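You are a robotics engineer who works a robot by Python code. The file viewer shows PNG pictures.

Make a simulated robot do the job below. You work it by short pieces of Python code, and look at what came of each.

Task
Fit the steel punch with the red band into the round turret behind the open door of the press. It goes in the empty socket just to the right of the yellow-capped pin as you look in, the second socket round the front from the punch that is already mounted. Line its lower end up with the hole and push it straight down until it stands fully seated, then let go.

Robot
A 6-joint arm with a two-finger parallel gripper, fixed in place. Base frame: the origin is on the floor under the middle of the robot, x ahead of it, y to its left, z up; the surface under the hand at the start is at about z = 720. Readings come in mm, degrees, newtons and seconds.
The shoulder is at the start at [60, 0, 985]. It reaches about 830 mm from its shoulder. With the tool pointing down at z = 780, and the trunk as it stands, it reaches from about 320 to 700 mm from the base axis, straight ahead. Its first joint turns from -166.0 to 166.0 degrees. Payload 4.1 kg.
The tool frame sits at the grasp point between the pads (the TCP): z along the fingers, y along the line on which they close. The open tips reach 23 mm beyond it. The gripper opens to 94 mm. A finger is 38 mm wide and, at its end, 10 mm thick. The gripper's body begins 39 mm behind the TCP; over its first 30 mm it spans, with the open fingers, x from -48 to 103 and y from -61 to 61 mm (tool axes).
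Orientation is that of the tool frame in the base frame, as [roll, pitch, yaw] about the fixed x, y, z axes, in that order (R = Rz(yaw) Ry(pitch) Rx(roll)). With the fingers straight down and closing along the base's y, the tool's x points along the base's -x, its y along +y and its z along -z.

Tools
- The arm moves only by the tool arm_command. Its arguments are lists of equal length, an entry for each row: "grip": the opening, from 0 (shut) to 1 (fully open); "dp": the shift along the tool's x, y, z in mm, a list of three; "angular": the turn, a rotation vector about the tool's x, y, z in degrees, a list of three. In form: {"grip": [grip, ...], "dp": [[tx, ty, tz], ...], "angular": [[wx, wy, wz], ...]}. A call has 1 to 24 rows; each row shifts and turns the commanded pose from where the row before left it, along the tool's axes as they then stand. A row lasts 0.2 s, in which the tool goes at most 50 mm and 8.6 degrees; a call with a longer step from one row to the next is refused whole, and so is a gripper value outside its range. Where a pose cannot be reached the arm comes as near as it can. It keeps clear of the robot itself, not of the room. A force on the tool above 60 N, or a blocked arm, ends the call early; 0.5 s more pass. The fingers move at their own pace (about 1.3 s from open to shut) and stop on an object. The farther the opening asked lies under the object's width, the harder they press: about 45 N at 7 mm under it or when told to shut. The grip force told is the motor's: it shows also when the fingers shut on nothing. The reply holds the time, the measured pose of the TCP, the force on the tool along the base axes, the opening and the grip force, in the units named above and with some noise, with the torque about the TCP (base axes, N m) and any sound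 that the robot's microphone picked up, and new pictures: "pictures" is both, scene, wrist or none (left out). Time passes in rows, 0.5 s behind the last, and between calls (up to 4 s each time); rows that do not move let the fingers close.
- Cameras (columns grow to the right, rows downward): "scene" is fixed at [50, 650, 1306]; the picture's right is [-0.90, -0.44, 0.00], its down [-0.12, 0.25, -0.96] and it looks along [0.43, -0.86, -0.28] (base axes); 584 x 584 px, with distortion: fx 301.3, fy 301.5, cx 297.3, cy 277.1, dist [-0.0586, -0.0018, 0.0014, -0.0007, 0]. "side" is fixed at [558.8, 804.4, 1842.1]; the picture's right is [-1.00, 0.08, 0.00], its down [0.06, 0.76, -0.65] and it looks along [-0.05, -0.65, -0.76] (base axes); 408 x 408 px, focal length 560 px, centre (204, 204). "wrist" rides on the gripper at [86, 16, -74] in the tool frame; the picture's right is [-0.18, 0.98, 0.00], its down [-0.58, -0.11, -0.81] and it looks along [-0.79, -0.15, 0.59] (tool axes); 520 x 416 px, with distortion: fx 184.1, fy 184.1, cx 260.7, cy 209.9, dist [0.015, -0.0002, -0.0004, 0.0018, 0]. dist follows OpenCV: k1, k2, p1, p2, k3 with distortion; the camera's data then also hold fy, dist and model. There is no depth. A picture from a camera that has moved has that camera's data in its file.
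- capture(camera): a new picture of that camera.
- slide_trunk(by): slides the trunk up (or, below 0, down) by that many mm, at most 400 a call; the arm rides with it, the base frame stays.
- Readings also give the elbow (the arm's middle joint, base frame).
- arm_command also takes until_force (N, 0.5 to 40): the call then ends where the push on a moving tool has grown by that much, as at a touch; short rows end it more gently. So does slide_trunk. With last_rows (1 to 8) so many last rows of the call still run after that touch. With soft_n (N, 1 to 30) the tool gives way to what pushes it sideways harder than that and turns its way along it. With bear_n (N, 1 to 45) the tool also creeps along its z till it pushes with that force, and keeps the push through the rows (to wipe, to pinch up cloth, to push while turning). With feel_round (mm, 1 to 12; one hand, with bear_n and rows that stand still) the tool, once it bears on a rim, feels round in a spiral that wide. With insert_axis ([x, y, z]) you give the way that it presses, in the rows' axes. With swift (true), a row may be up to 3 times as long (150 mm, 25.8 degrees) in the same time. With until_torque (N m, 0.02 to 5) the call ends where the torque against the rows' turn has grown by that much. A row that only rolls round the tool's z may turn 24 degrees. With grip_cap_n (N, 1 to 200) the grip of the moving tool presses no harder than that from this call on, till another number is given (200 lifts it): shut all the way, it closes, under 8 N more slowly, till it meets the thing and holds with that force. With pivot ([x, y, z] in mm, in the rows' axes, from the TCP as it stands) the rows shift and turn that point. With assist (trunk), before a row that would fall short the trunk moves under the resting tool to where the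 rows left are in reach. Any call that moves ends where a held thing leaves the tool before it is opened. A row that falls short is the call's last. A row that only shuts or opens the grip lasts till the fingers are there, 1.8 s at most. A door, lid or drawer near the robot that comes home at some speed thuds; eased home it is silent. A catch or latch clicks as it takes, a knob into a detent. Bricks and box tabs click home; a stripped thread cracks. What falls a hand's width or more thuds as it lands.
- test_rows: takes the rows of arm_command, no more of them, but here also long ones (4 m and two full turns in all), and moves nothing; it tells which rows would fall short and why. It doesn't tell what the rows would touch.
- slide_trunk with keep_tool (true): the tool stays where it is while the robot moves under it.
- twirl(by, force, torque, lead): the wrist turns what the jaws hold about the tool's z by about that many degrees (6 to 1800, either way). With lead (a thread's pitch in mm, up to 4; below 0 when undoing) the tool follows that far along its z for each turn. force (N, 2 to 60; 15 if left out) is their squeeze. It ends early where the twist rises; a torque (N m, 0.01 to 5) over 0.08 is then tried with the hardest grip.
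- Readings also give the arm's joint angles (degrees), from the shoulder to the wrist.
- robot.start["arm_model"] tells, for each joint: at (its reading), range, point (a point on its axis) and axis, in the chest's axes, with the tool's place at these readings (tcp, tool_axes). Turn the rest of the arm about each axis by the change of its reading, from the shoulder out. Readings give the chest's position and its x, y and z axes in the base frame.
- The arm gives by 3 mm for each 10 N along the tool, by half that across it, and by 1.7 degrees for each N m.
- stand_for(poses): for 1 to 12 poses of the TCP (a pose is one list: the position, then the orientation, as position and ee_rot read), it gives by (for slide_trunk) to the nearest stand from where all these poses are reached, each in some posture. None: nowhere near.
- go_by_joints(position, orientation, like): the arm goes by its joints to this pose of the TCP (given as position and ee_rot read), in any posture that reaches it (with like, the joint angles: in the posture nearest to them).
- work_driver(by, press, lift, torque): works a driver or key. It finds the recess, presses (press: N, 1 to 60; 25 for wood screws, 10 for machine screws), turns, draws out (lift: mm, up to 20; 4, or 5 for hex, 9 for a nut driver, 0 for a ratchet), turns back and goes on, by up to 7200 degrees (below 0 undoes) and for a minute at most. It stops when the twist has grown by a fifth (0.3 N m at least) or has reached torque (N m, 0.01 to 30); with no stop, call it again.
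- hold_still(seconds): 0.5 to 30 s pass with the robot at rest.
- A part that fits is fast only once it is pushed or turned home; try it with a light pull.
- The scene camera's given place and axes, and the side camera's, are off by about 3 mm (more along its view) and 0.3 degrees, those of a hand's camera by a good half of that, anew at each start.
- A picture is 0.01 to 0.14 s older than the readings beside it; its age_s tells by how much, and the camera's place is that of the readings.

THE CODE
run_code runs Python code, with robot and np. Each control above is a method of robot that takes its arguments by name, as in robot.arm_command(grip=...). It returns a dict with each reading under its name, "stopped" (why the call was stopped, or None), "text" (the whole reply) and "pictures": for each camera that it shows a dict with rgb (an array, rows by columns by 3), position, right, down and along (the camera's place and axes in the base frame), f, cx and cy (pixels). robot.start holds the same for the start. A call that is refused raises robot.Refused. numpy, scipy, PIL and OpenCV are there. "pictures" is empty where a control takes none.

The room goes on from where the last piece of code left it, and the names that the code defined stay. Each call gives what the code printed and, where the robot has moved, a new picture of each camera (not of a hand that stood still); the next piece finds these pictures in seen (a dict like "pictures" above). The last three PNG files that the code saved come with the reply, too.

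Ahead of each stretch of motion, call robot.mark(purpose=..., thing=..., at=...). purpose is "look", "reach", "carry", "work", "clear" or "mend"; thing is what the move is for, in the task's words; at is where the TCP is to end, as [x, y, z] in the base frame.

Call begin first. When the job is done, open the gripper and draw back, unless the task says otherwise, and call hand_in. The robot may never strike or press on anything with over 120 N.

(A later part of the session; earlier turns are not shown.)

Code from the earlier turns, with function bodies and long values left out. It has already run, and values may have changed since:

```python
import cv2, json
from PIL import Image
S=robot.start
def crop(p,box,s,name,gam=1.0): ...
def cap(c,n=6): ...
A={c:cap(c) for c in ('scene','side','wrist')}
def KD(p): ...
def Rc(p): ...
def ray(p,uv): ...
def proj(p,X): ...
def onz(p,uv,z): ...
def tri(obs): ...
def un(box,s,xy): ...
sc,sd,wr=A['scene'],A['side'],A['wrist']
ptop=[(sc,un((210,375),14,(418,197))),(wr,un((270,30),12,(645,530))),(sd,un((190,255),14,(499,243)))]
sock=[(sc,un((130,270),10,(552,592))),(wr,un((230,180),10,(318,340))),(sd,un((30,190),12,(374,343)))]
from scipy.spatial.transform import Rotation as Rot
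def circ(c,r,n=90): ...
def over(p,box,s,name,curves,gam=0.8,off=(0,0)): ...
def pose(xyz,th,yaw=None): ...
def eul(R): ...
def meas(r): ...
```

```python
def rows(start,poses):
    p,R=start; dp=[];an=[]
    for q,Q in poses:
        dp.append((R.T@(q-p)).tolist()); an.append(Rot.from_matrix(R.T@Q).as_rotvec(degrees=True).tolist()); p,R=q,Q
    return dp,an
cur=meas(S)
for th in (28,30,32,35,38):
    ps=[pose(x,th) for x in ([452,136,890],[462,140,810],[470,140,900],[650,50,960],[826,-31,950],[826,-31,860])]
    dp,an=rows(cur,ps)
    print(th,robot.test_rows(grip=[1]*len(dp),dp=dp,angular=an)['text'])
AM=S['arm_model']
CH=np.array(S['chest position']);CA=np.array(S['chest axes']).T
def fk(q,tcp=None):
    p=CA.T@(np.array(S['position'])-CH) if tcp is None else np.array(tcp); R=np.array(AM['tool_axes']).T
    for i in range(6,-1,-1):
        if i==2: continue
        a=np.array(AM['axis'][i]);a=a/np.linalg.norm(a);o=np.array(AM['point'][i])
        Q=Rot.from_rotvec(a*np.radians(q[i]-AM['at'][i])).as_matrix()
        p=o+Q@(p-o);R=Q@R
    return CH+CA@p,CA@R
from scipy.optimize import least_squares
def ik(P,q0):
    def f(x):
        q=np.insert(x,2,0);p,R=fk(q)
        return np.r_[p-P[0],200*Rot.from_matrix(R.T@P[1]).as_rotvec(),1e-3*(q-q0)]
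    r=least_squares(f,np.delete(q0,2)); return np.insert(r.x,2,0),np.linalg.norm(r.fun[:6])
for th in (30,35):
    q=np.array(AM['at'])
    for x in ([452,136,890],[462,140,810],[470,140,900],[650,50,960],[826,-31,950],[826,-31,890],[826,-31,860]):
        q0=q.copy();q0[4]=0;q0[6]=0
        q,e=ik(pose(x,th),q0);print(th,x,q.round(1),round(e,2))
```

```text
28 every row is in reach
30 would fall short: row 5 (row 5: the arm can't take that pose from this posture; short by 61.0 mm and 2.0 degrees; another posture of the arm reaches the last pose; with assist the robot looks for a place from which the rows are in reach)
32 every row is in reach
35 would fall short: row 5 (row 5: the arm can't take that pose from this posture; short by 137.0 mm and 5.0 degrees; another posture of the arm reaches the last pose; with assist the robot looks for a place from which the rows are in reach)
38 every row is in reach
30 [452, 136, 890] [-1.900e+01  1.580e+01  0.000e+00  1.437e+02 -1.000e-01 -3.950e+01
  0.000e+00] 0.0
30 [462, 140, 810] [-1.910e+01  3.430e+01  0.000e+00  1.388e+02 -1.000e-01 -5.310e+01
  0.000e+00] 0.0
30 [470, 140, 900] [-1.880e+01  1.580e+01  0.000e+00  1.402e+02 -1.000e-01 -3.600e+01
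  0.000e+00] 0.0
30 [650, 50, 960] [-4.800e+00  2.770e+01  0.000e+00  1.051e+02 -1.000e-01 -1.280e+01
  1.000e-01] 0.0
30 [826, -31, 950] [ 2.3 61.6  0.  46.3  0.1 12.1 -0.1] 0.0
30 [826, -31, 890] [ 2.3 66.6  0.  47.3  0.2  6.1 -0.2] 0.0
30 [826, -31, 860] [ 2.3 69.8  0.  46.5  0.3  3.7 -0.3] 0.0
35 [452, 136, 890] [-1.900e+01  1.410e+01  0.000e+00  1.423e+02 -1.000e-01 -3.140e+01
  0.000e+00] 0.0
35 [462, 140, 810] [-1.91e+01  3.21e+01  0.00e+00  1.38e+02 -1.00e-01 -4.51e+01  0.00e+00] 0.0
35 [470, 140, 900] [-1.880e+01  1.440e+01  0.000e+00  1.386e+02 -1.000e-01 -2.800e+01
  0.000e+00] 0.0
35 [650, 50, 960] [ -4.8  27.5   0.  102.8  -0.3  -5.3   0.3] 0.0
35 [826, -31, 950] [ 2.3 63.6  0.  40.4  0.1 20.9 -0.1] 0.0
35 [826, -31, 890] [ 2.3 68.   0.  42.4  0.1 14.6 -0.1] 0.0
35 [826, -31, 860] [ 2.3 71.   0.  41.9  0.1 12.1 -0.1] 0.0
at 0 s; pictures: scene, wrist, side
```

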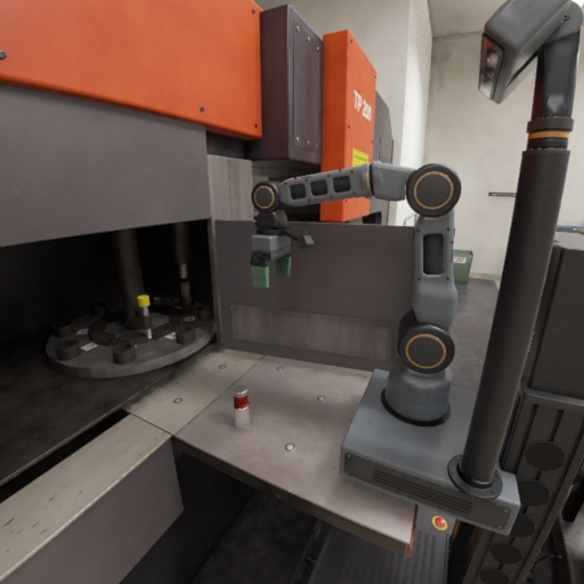

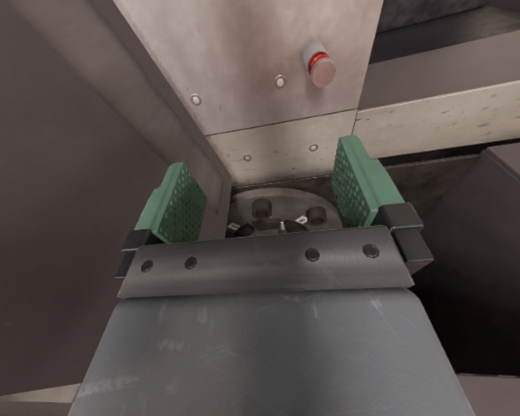

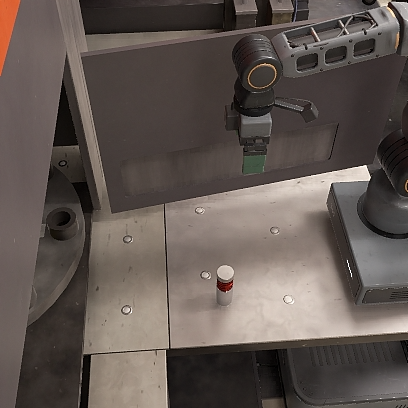

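```python
np.set_printoptions(suppress=True,precision=2)
TH=36
AX=np.array([59.3,0.6])
def cyl(x): d=np.array(x[:2])-AX; return np.array([np.hypot(*d),np.degrees(np.arctan2(d[1],d[0])),x[2]])
def cpose(r,ph,z,th=None):
    return pose([AX[0]+r*np.cos(np.radians(ph)),AX[1]+r*np.sin(np.radians(ph)),z],TH if th is None else th,ph)
def sm(t): t=np.clip(t,0,1); return t*t*(3-2*t)
def run(ps,grip,test=True,**kw):
    global cur,last
    dp,an=rows(cur,ps); g=list(grip) if hasattr(grip,'__len__') else [grip]*len(dp)
    print('max step',max(np.linalg.norm(d) for d in dp).round(1),max(np.linalg.norm(a) for a in an).round(1))
    if test:
        t=robot.test_rows(grip=g,dp=dp,angular=an)['text']
        if 'every row' not in t: print('NOT RUN',t); return None
    last=robot.arm_command(grip=g,dp=dp,angular=an,**kw)
    cur=ps[-1] if not last['stopped'] else meas(last)
    print(last['text']); print('aim',ps[-1][0],eul(ps[-1][1]))
    return last
PU=np.array([462.3,139.8,830.6]); cp=cyl(PU); c0=cyl(S['position'])
N=14
ps=[]
for i in range(1,N+1):
    t=i/N
    ps.append(cpose(c0[0]+(cp[0]-28-c0[0])*sm(t/0.8),c0[1]+(cp[1]-c0[1])*sm(t/0.6),c0[2]+(865-c0[2])*sm(t),90+(TH-90)*sm(t)))
    # bring the hand's yaw into the arm's plane on the way
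    ps[-1]=(ps[-1][0],ps[-1][1]@Rot.from_euler('z',6.9*(1-sm(t/0.6)),degrees=True).as_matrix())
q=np.array(AM['at'])
for P in ps:
    q,e=ik(P,q); print(q,round(e,2))
robot.mark(purpose='reach',thing='steel punch with the red band',at=[462.3,139.8,808])
r=run(ps,1.0)
```

```text
[ -7.38  -3.03   0.   102.65   0.    79.59   6.66] 0.0
[ -8.64  -3.61   0.   105.03   0.    75.58   5.94] 0.0
[-10.45  -4.37   0.   108.65   0.    69.34   4.92] 0.0
[-12.56  -5.1    0.   113.18  -0.    61.21   3.73] 0.0
[-14.72  -5.53   0.   118.29  -0.01  51.48   2.51] 0.0
[-16.68  -5.37   0.   123.64  -0.01  40.47   1.4 ] 0.0
[-18.19  -4.34   0.   128.85  -0.02  28.48   0.55] 0.0
[-19.02  -2.24   0.   133.59  -0.05  15.9    0.11] 0.0
[-19.1    0.95   0.   137.58  -0.29   3.2    0.31] 0.0
[-19.1    5.     0.   140.66   0.12  -8.96  -0.1 ] 0.0
[-19.1    9.36   0.   142.84   0.06 -19.83  -0.04] 0.0
[-19.1   13.34   0.   144.22   0.05 -28.57  -0.03] 0.0
[-19.1   16.25   0.   144.87   0.04 -34.33  -0.02] 0.0
[-19.1   17.34   0.   145.04   0.04 -36.39  -0.02] 0.0
max step 29.2 6.3
time: 3.4
position: [436.8, 131.3, 866.2]
ee_rot: [179.8, 54.0, -161.0]
wrist_force: [-0.4, -0.2, 0.4]
moment: [0.04, 0.0, -0.01]
gripper_width: 94.1
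finger_force: 0.0
joint angles: [-19.0, 17.4, 0.0, 146.5, -0.4, -38.0, 0.3]
elbow: [181.9, 39.8, 1272.6]
joints allow a turn about the tool's z of: [170.0, -170.0]
trunk travel left (down, up): [-415.0, 175.0]
chest position: [-0.8, 0.8, 996.5]
chest axes: [[1.0, 0.0, 0.0001], [0.0, 1.0, -0.0008], [-0.0001, 0.0008, 1.0]]
aim [435.83 130.66 865.  ] [ 180.     54.   -160.94]
at 3 s; pictures: scene, wrist, side
```

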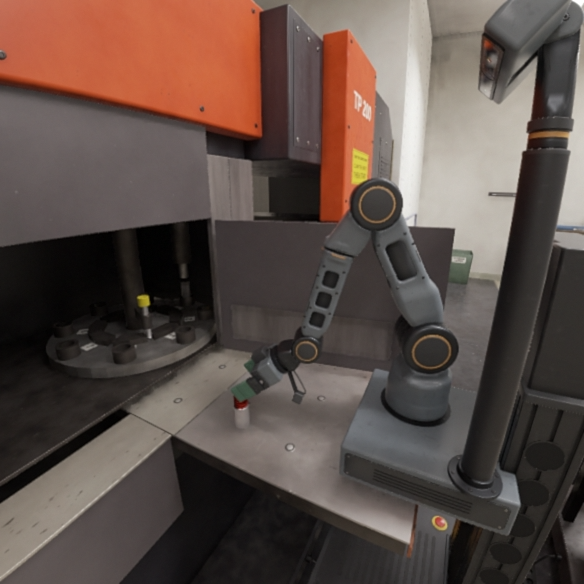

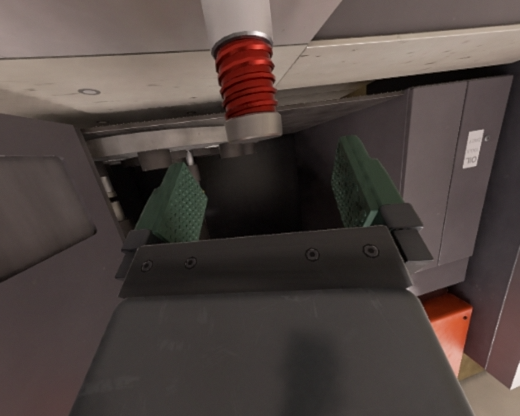

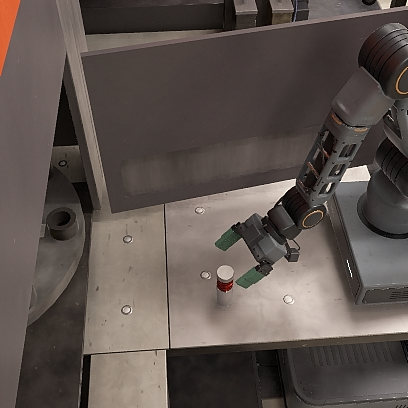

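```python
B={c:cap(c,4) for c in ('scene','side','wrist')}
w=B['wrist'];print(w['position'],w['along'])
over(w,(180,0,320,160),6,'a.png',[circ([462.3,139.8,830.6],19),circ([462.3,139.8,818],19),circ([462.3,139.8,782],18),circ([462.3,139.8,765],18)])
crop(w,(180,0,320,160),6,'b.png',0.7)
over(w,(80,110,260,230),6,'c.png',[circ([826.4,-31.1,839],34,30),circ([826.4,-31.1,800],34,30)],gam=0.6)
```

```text
[325.7 110.8 838.9] [0.94 0.17 0.29]
at 3 s; pictures: a.png, b.png, c.png
```

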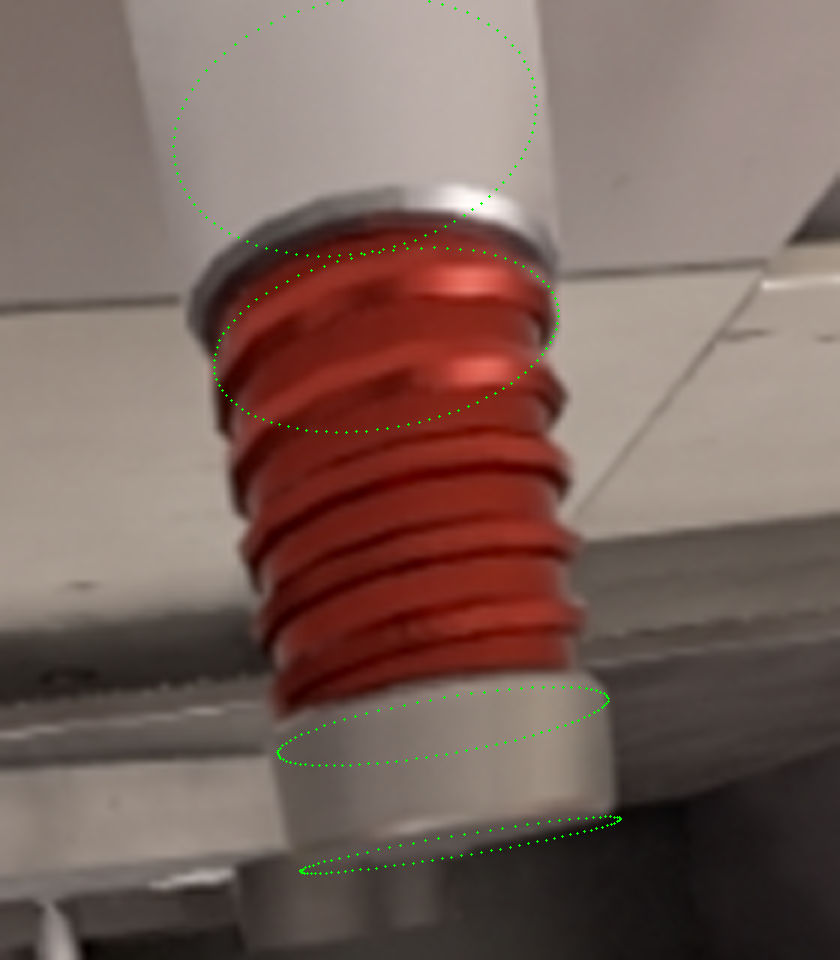

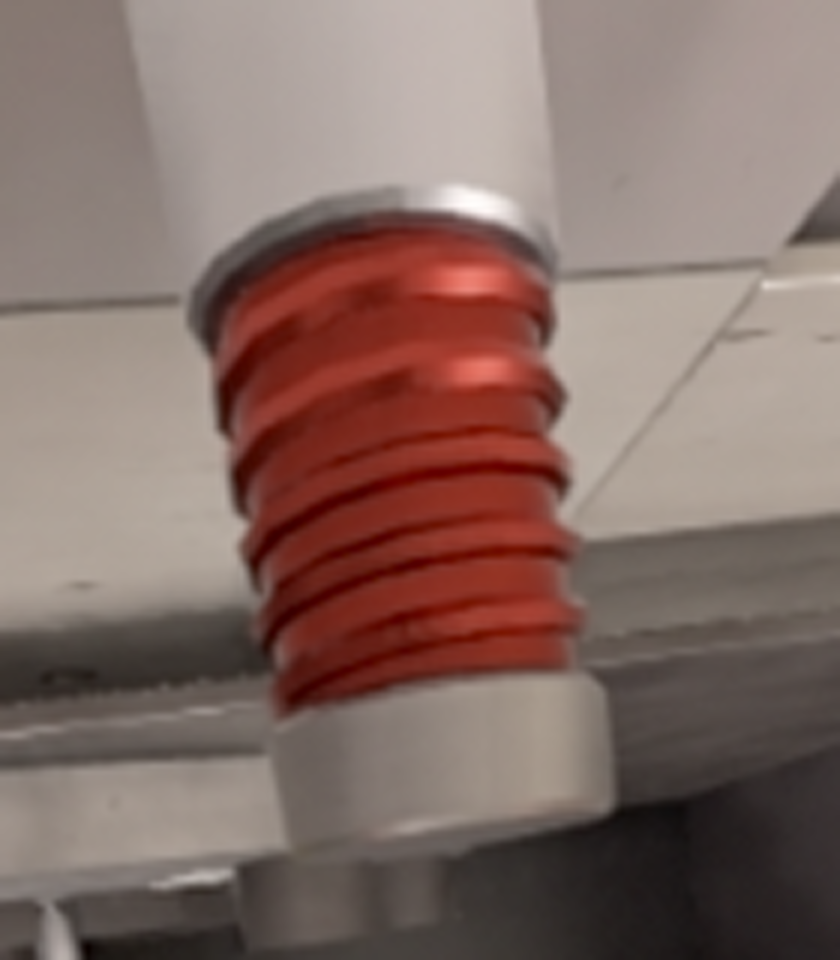

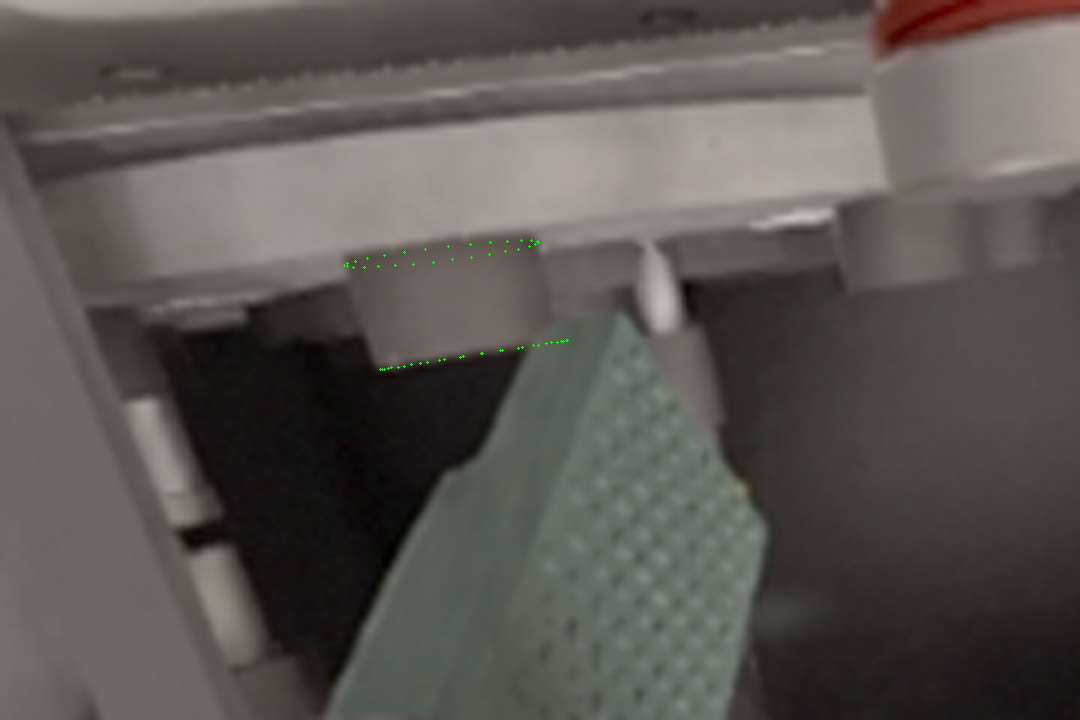

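```python
print('mounted top',tri([(sc,un((160,235),11,(275,510))),(w,un((80,110),6,(207,548)))]),'rim',tri([(sc,un((160,235),11,(288,675))),(w,un((80,110),6,(250,662)))]))
PU=np.array([462.2,139.3,830.0]); cp=cyl(PU); c1=cyl(cur[0])
off=np.array([0.8,0,0.9])
tg=np.array([cp[0]-4,cp[1],801])-off
N=7
ps=[cpose(*(c1+(tg-c1)*sm(i/N))) for i in range(1,N+1)]
g=list(np.linspace(0.95,0.62,N))
r=run(ps+[ps[-1]],g+[0.62])
```

```text
mounted top (array([1063.8, -270.3,  921.7]), [[0.5, -0.4], [0.6, -0.6]]) rim (array([ 885.2, -145.8,  938.5]), [[8.1, -5.2], [11.6, -9.1]])
max step 14.7 0.0
time: 5.7
position: [460.4, 137.0, 799.8]
ee_rot: [-179.9, 53.9, -160.8]
wrist_force: [0.9, -0.3, 0.3]
moment: [0.03, 0.01, 0.0]
gripper_width: 58.7
finger_force: 0.1
joint angles: [-18.7, 34.3, 0.0, 139.4, -0.5, -47.6, 0.0]
elbow: [256.8, 67.1, 1224.3]
joints allow a turn about the tool's z of: [170.0, -170.0]
trunk travel left (down, up): [-415.0, 175.0]
chest position: [-0.5, 0.9, 996.5]
chest axes: [[1.0, 0.0, -0.0002], [0.0, 1.0, -0.0008], [0.0002, 0.0008, 1.0]]
aim [457.66 137.74 800.1 ] [-180.   54. -161.]
at 6 s; pictures: scene, wrist, side
```

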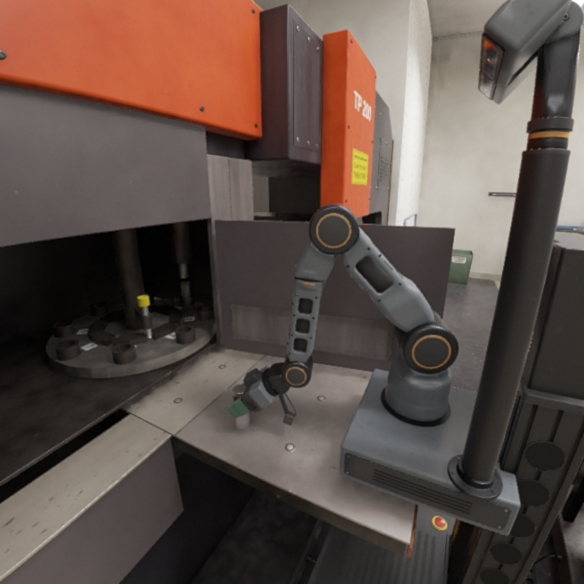

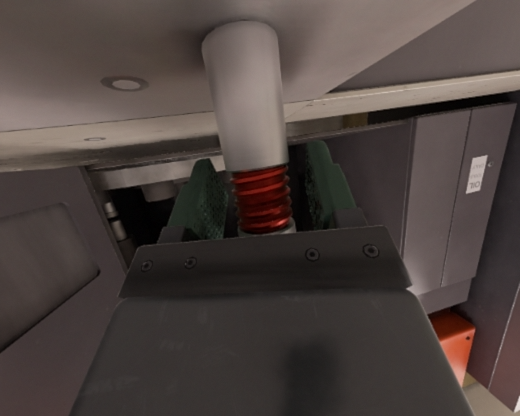

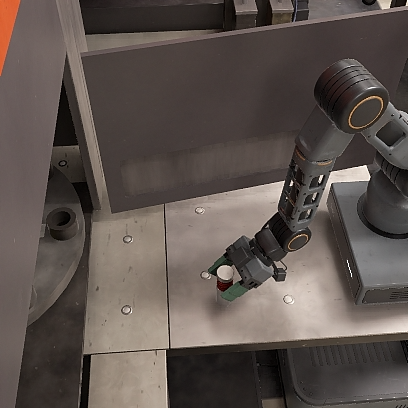

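```python
C={c:cap(c,4) for c in ('scene','side','wrist')}
w=C['wrist'];print(w['position'],w['along'])
r0=robot.capture(camera='wrist');print(r0['text'])
over(w,(160,0,360,250),4,'a.png',[circ([*PU[:2],z],19.3) for z in (720,724,778,817)])
crop(C['side'],(190,225,300,320),9,'b.png')
crop(C['scene'],(210,355,320,440),9,'c.png')
```

```text
[348.5 116.3 774.1] [0.94 0.17 0.29]
taken
at 6 s; pictures: a.png, b.png, c.png
```

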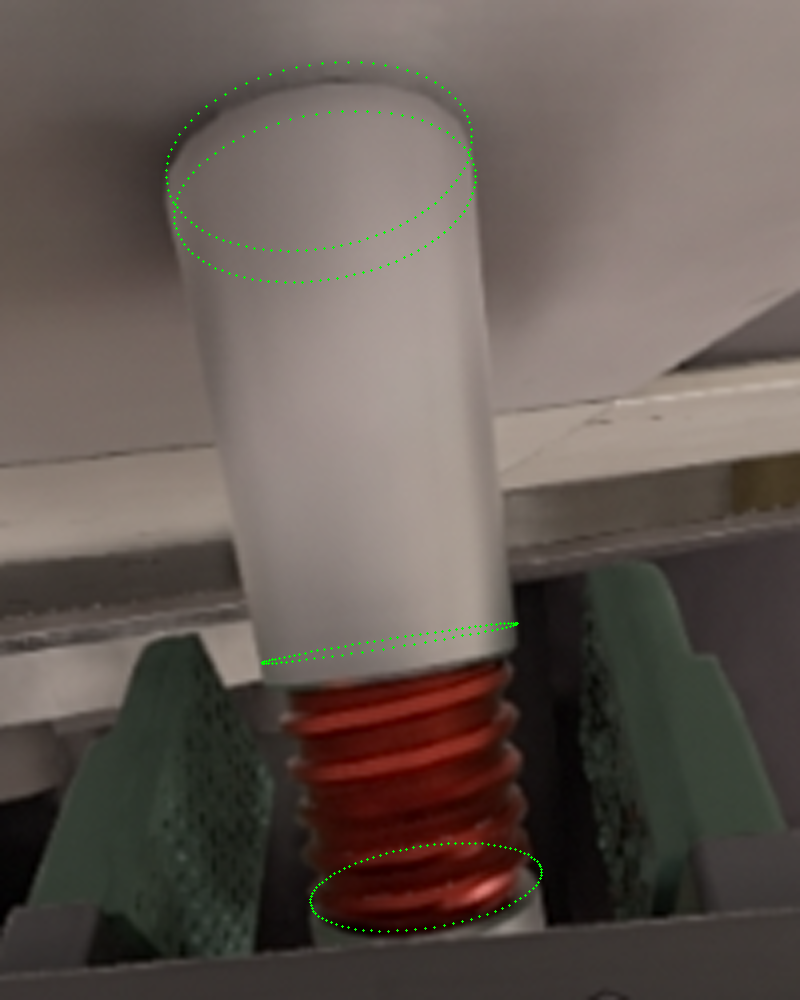

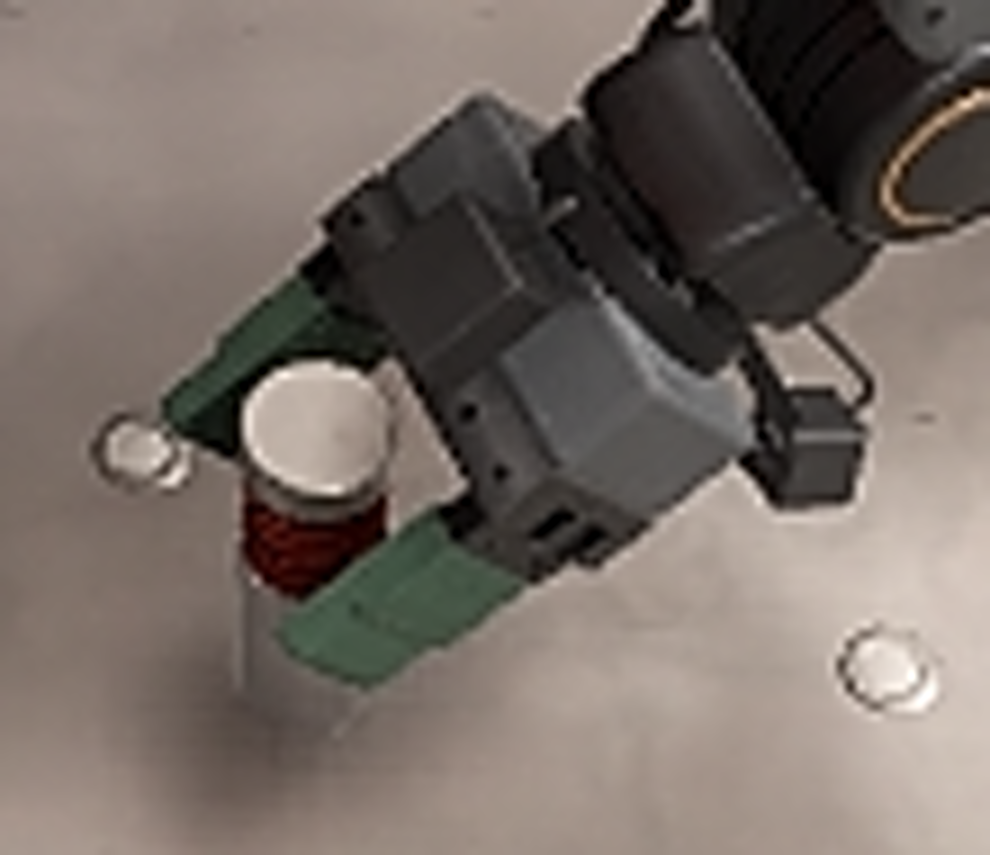

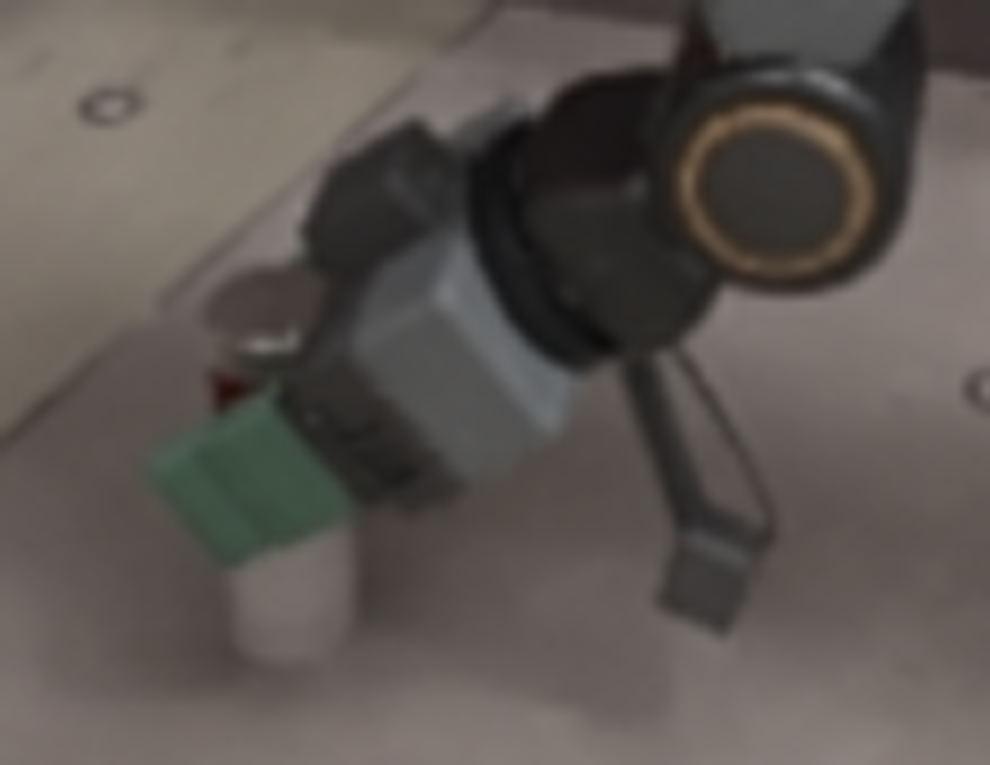

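```python
r=run([cur],0.0,test=False)
G=meas(r)
D={c:cap(c,4) for c in ('wrist',)}
w=D['wrist']
over(w,(160,0,360,250),4,'a.png',[circ([*PU[:2],z],19.3) for z in (720,724,778,817)])
SO=np.array([826.4,-31.1,839.0]); cs=cyl(SO); c1=cyl(cur[0])
def carry(N=20,zend=944,rend=cs[0]-3.5):
    ps=[]
    for i in range(1,N+1):
        t=i/N
        ps.append(cpose(c1[0]+(rend-c1[0])*sm((t-0.08)/0.92), c1[1]+(cs[1]-c1[1])*sm((t-0.08)/0.8), c1[2]+(962-c1[2])*sm(t/0.6)+(zend-962)*sm((t-0.7)/0.3)))
    return ps
ps=carry()
q=np.array(r['joint angles'])
for P in ps:
    q,e=ik(P,q); print(P[0],q,round(e,2))
dp,an=rows(cur,ps);print(robot.test_rows(grip=[0]*len(dp),dp=dp,angular=an)['text'])
```

```text
max step 0.0 0.0
time: 6.6
position: [458.5, 136.3, 800.4]
ee_rot: [-179.8, 53.9, -160.8]
wrist_force: [0.0, -0.3, 2.2]
mean force: [0.08, -0.41, 0.98]
moment: [0.04, 0.04, 0.0]
gripper_width: 37.2
finger_force: 45.5
joint angles: [-18.7, 34.1, 0.0, 139.4, -0.5, -47.5, 0.0]
elbow: [253.3, 65.8, 1223.7]
joints allow a turn about the tool's z of: [170.0, -170.0]
trunk travel left (down, up): [-415.0, 175.0]
chest position: [-0.8, 0.7, 996.6]
chest axes: [[1.0, -0.0002, 0.0001], [0.0002, 1.0, -0.0006], [-0.0001, 0.0006, 1.0]]
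aim [457.66 137.74 800.1 ] [-180.   54. -161.]
[457.66 137.74 803.29] [-19.04  32.82   0.   138.37   0.03 -45.19  -0.01] 0.0
[458.21 137.62 812.09] [-19.    30.94   0.   138.74   0.03 -43.7   -0.01] 0.0
[464.12 136.32 825.4 ] [-18.58  28.45   0.   138.36   0.04 -40.82  -0.01] 0.0
[475.89 133.54 842.07] [-17.74  25.84   0.   136.94   0.04 -36.78  -0.01] 0.0
[492.76 129.1  861.  ] [-16.55  23.53   0.   134.43   0.04 -31.97  -0.02] 0.0
[513.94 122.74 881.05] [-15.08  21.92   0.   130.86   0.05 -26.78  -0.03] 0.0
[538.59 114.24 901.1 ] [-13.38  21.23   0.   126.29   0.05 -21.52  -0.04] 0.0
[565.88 103.45 920.03] [-11.51  21.57   0.   120.85   0.06 -16.43  -0.05] 0.0
[594.93  90.37 936.7 ] [ -9.55  22.95   0.   114.7    0.08 -11.66  -0.07] 0.0
[624.87  75.2  950.01] [ -7.55  25.29   0.   108.01   0.12  -7.31  -0.11] 0.0
[654.88  58.36 958.81] [ -5.57  28.52   0.   100.93   0.24  -3.46  -0.23] 0.0
[684.17  40.49 962.  ] [-3.68 32.54  0.   93.63  4.4  -0.18 -4.39] 0.0
[712.05  22.43 962.  ] [-1.95 36.98  0.   86.1  -0.25  2.92  0.26] 0.0
[737.92   5.24 962.  ] [-0.42 41.47  0.   78.3  -0.11  6.22  0.12] 0.0
[761.27  -9.91 960.67] [ 0.83 46.07  0.   70.39 -0.07  9.53  0.07] 0.0
[781.64 -21.7  957.33] [ 1.74 50.73  0.   62.59 -0.05 12.67  0.05] 0.0
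[798.59 -28.82 953.  ] [ 2.25 55.22  0.   55.13 -0.04 15.64  0.04] 0.0
[811.64 -30.49 948.67] [ 2.34 59.2   0.   48.51 -0.03 18.28  0.04] 0.0
[819.98 -30.83 945.33] [ 2.34 62.13  0.   43.61 -0.03 20.26  0.03] 0.0
[822.9  -30.96 944.  ] [ 2.34 63.26  0.   41.7  -0.03 21.03  0.03] 0.0
every row is in reach
at 7 s; pictures: scene, wrist, side, a.png
```

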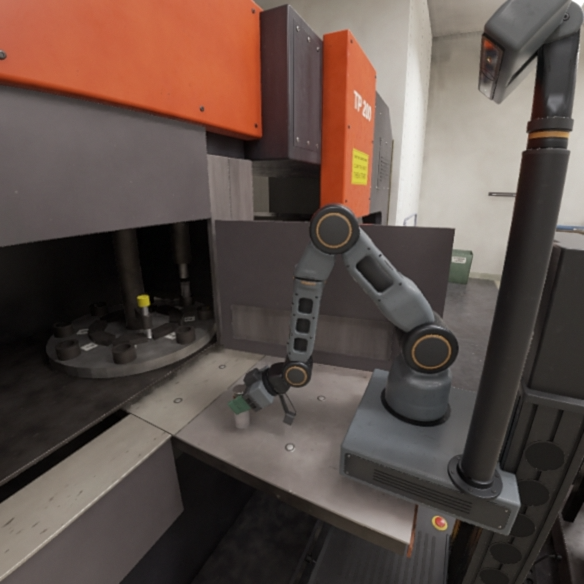

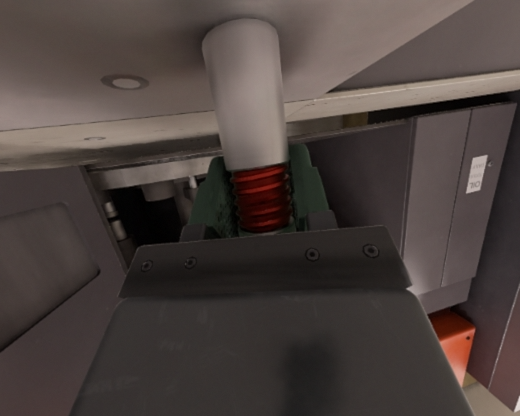

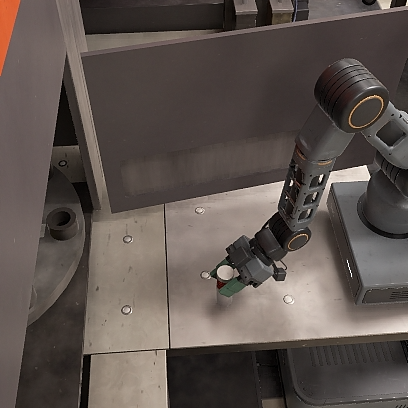

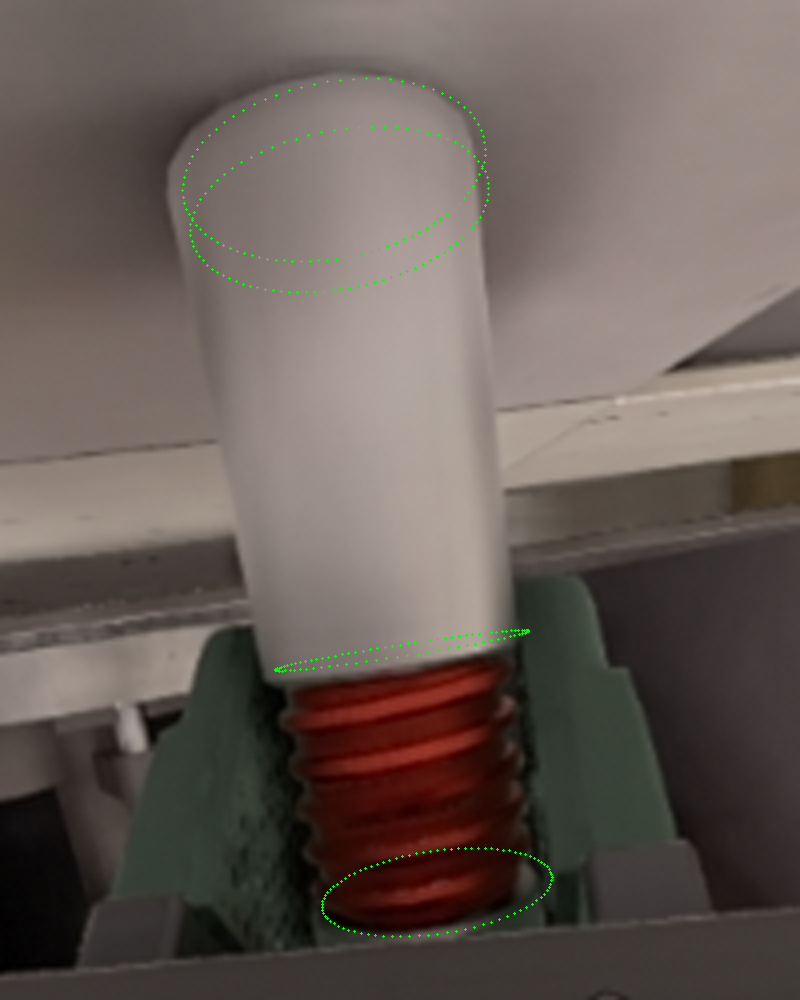

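```python
robot.mark(purpose='carry',thing='steel punch with the red band',at=[823,-31,933])
ps=carry(N=19,zend=933,rend=cs[0]-3.5)
r=run(ps+[ps[-1]]*2,0.0)
E={c:cap(c,4) for c in ('scene','side','wrist')}
w=E['wrist']
over(w,(130,0,360,250),4,'a.png',[circ(SO,34),circ(SO,21.5)])
crop(E['side'],(20,130,130,260),8,'b.png',0.7)
crop(E['scene'],(150,265,240,355),10,'c.png',0.6)
```

```text
max step 38.0 2.1
time: 8.9
position: [630.0, 68.8, 949.9]
ee_rot: [-180.0, 53.9, -172.5]
wrist_force: [0.1, -0.1, 0.1]
moment: [0.01, 0.01, 0.04]
gripper_width: 0.0
finger_force: 35.4
joint angles: [-6.8, 25.2, 0.0, 109.3, -3.8, -8.5, 3.4]
elbow: [224.8, 20.4, 1252.9]
joints allow a turn about the tool's z of: [170.0, -180.0]
trunk travel left (down, up): [-415.0, 175.0]
chest position: [-0.6, 0.5, 996.5]
chest axes: [[1.0, -0.0001, -0.0001], [0.0001, 1.0, -0.0004], [0.0001, 0.0004, 1.0]]
heard: thud
stopped in row 10: the held thing left the tool; the commanded pose is now the measured one
aim [822.9  -30.96 933.  ] [180.    54.   177.63]
at 9 s; pictures: scene, wrist, side, a.png, b.png, c.png
```

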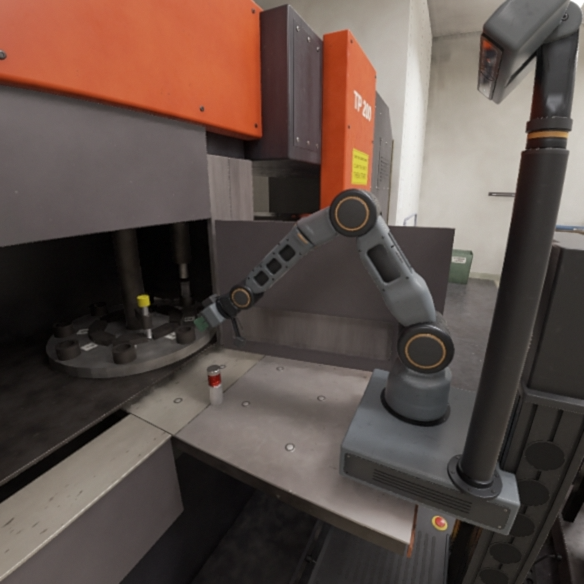

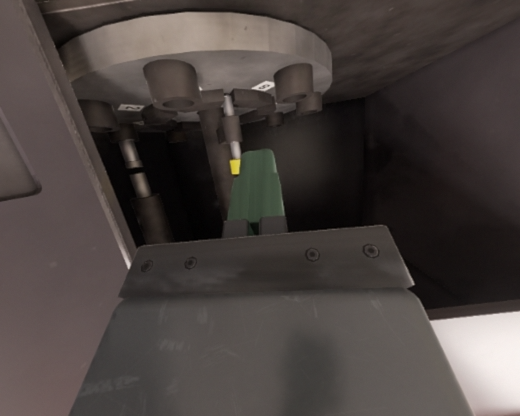

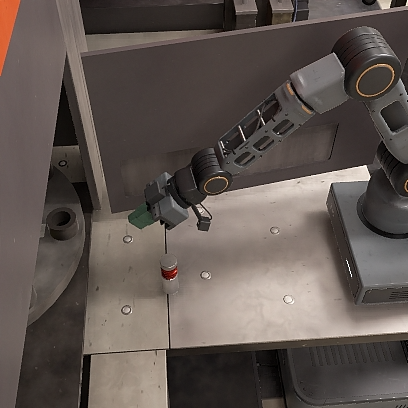

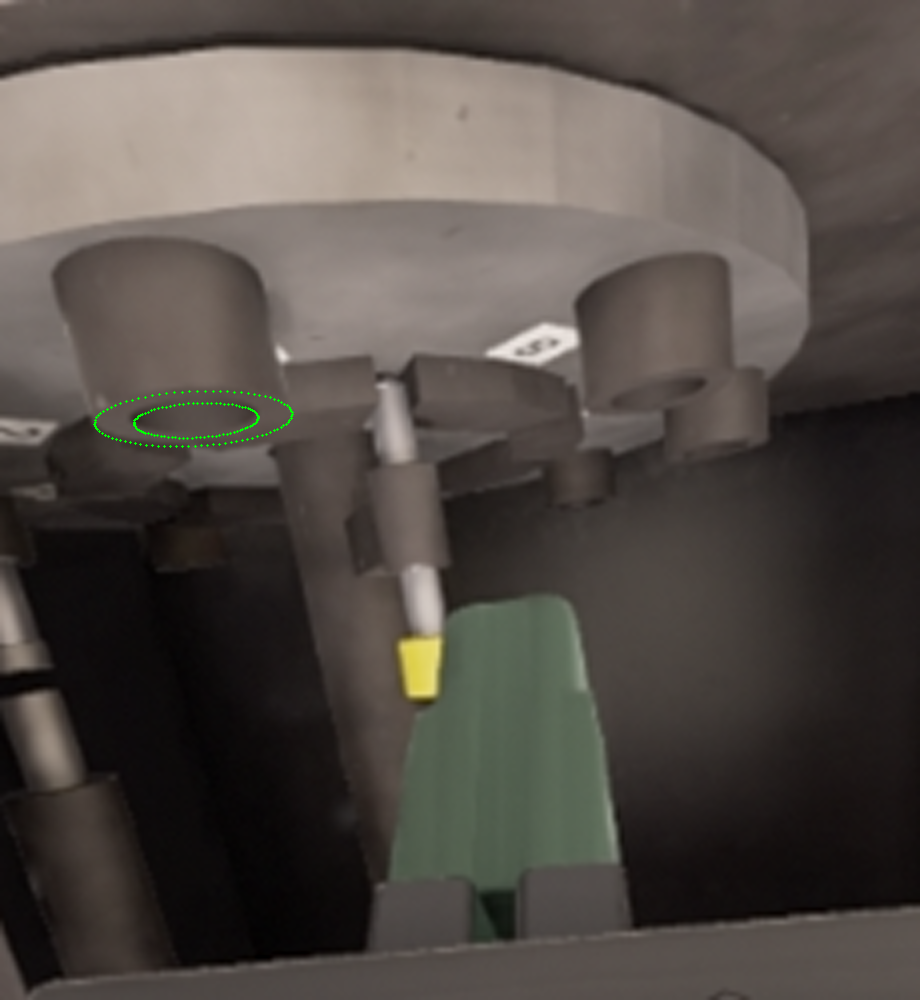

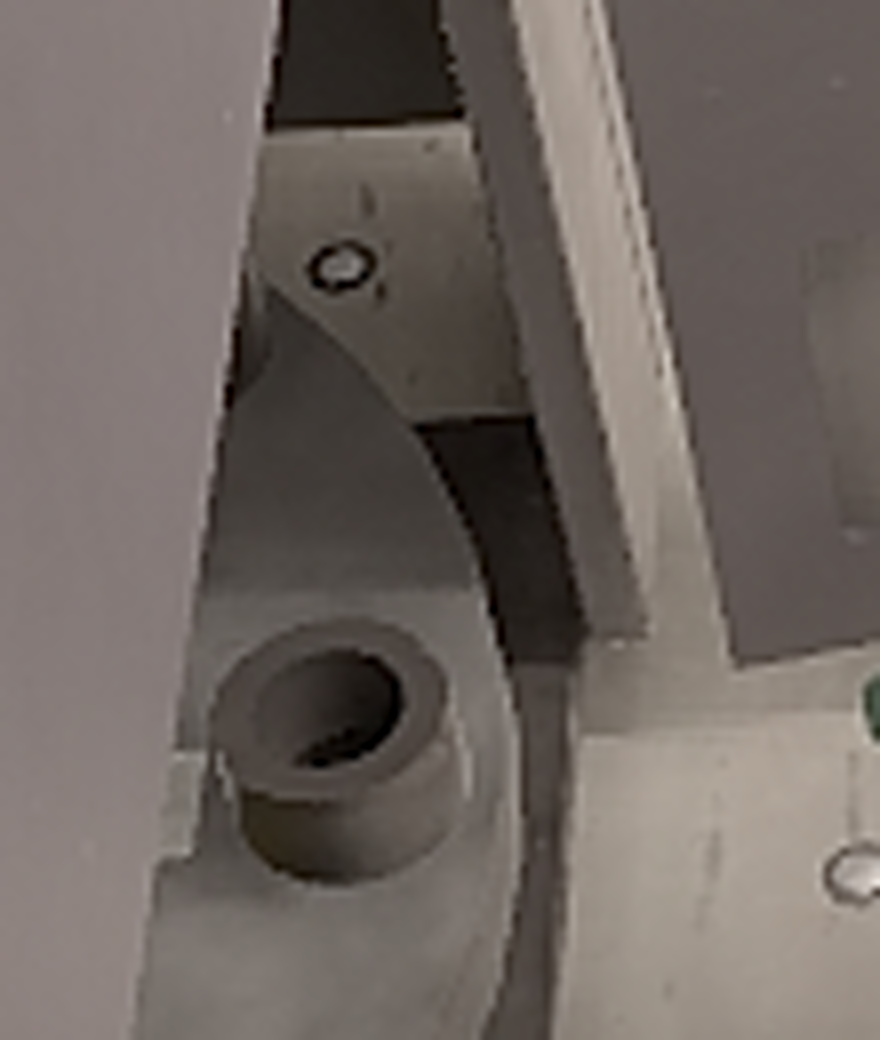

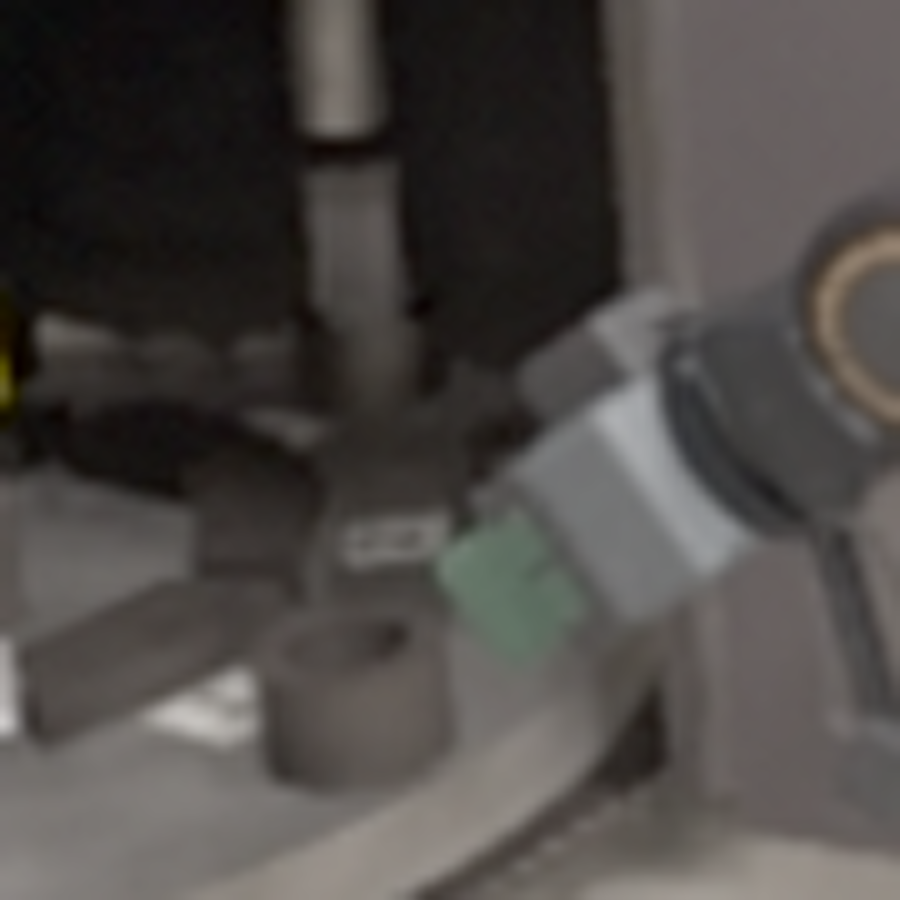

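```python
F={c:cap(c,5) for c in ('scene','side','wrist')}
crop(F['scene'],(180,350,250,420),13,'a.png',0.8)
crop(F['side'],(135,240,205,310),13,'b.png',0.8)
crop(D['wrist'],(200,130,330,245),8,'c.png',0.5)
print(np.abs(F['side']['rgb'][250:300,155:185]-E['side']['rgb'][250:300,155:185]).mean(), np.abs(F['side']['rgb'][250:300,255:285]-E['side']['rgb'][250:300,255:285]).mean())
print({k:v for k,v in r.items() if k not in('pictures','text')})
```

```text
0.42143348 0.4249445
{'stopped': 'stopped in row 10: the held thing left the tool; the commanded pose is now the measured one', 'time': 8.9, 'position': [630.0, 68.8, 949.9], 'ee_rot': [-180.0, 53.9, -172.5], 'wrist_force': [0.1, -0.1, 0.1], 'moment': [0.01, 0.01, 0.04], 'gripper_width': 0.0, 'finger_force': 35.4, 'joint angles': [-6.8, 25.2, 0.0, 109.3, -3.8, -8.5, 3.4], 'elbow': [224.8, 20.4, 1252.9], "joints allow a turn about the tool's z of": [170.0, -180.0], 'trunk travel left (down, up)': [-415.0, 175.0], 'chest position': [-0.6, 0.5, 996.5], 'chest axes': [[1.0, -0.0001, -0.0001], [0.0001, 1.0, -0.0004], [0.0001, 0.0004, 1.0]], 'heard': 'thud', 'stopped in row 10': 'the held thing left the tool; the commanded pose is now the measured one'}
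at 9 s; pictures: a.png, b.png, c.png
```

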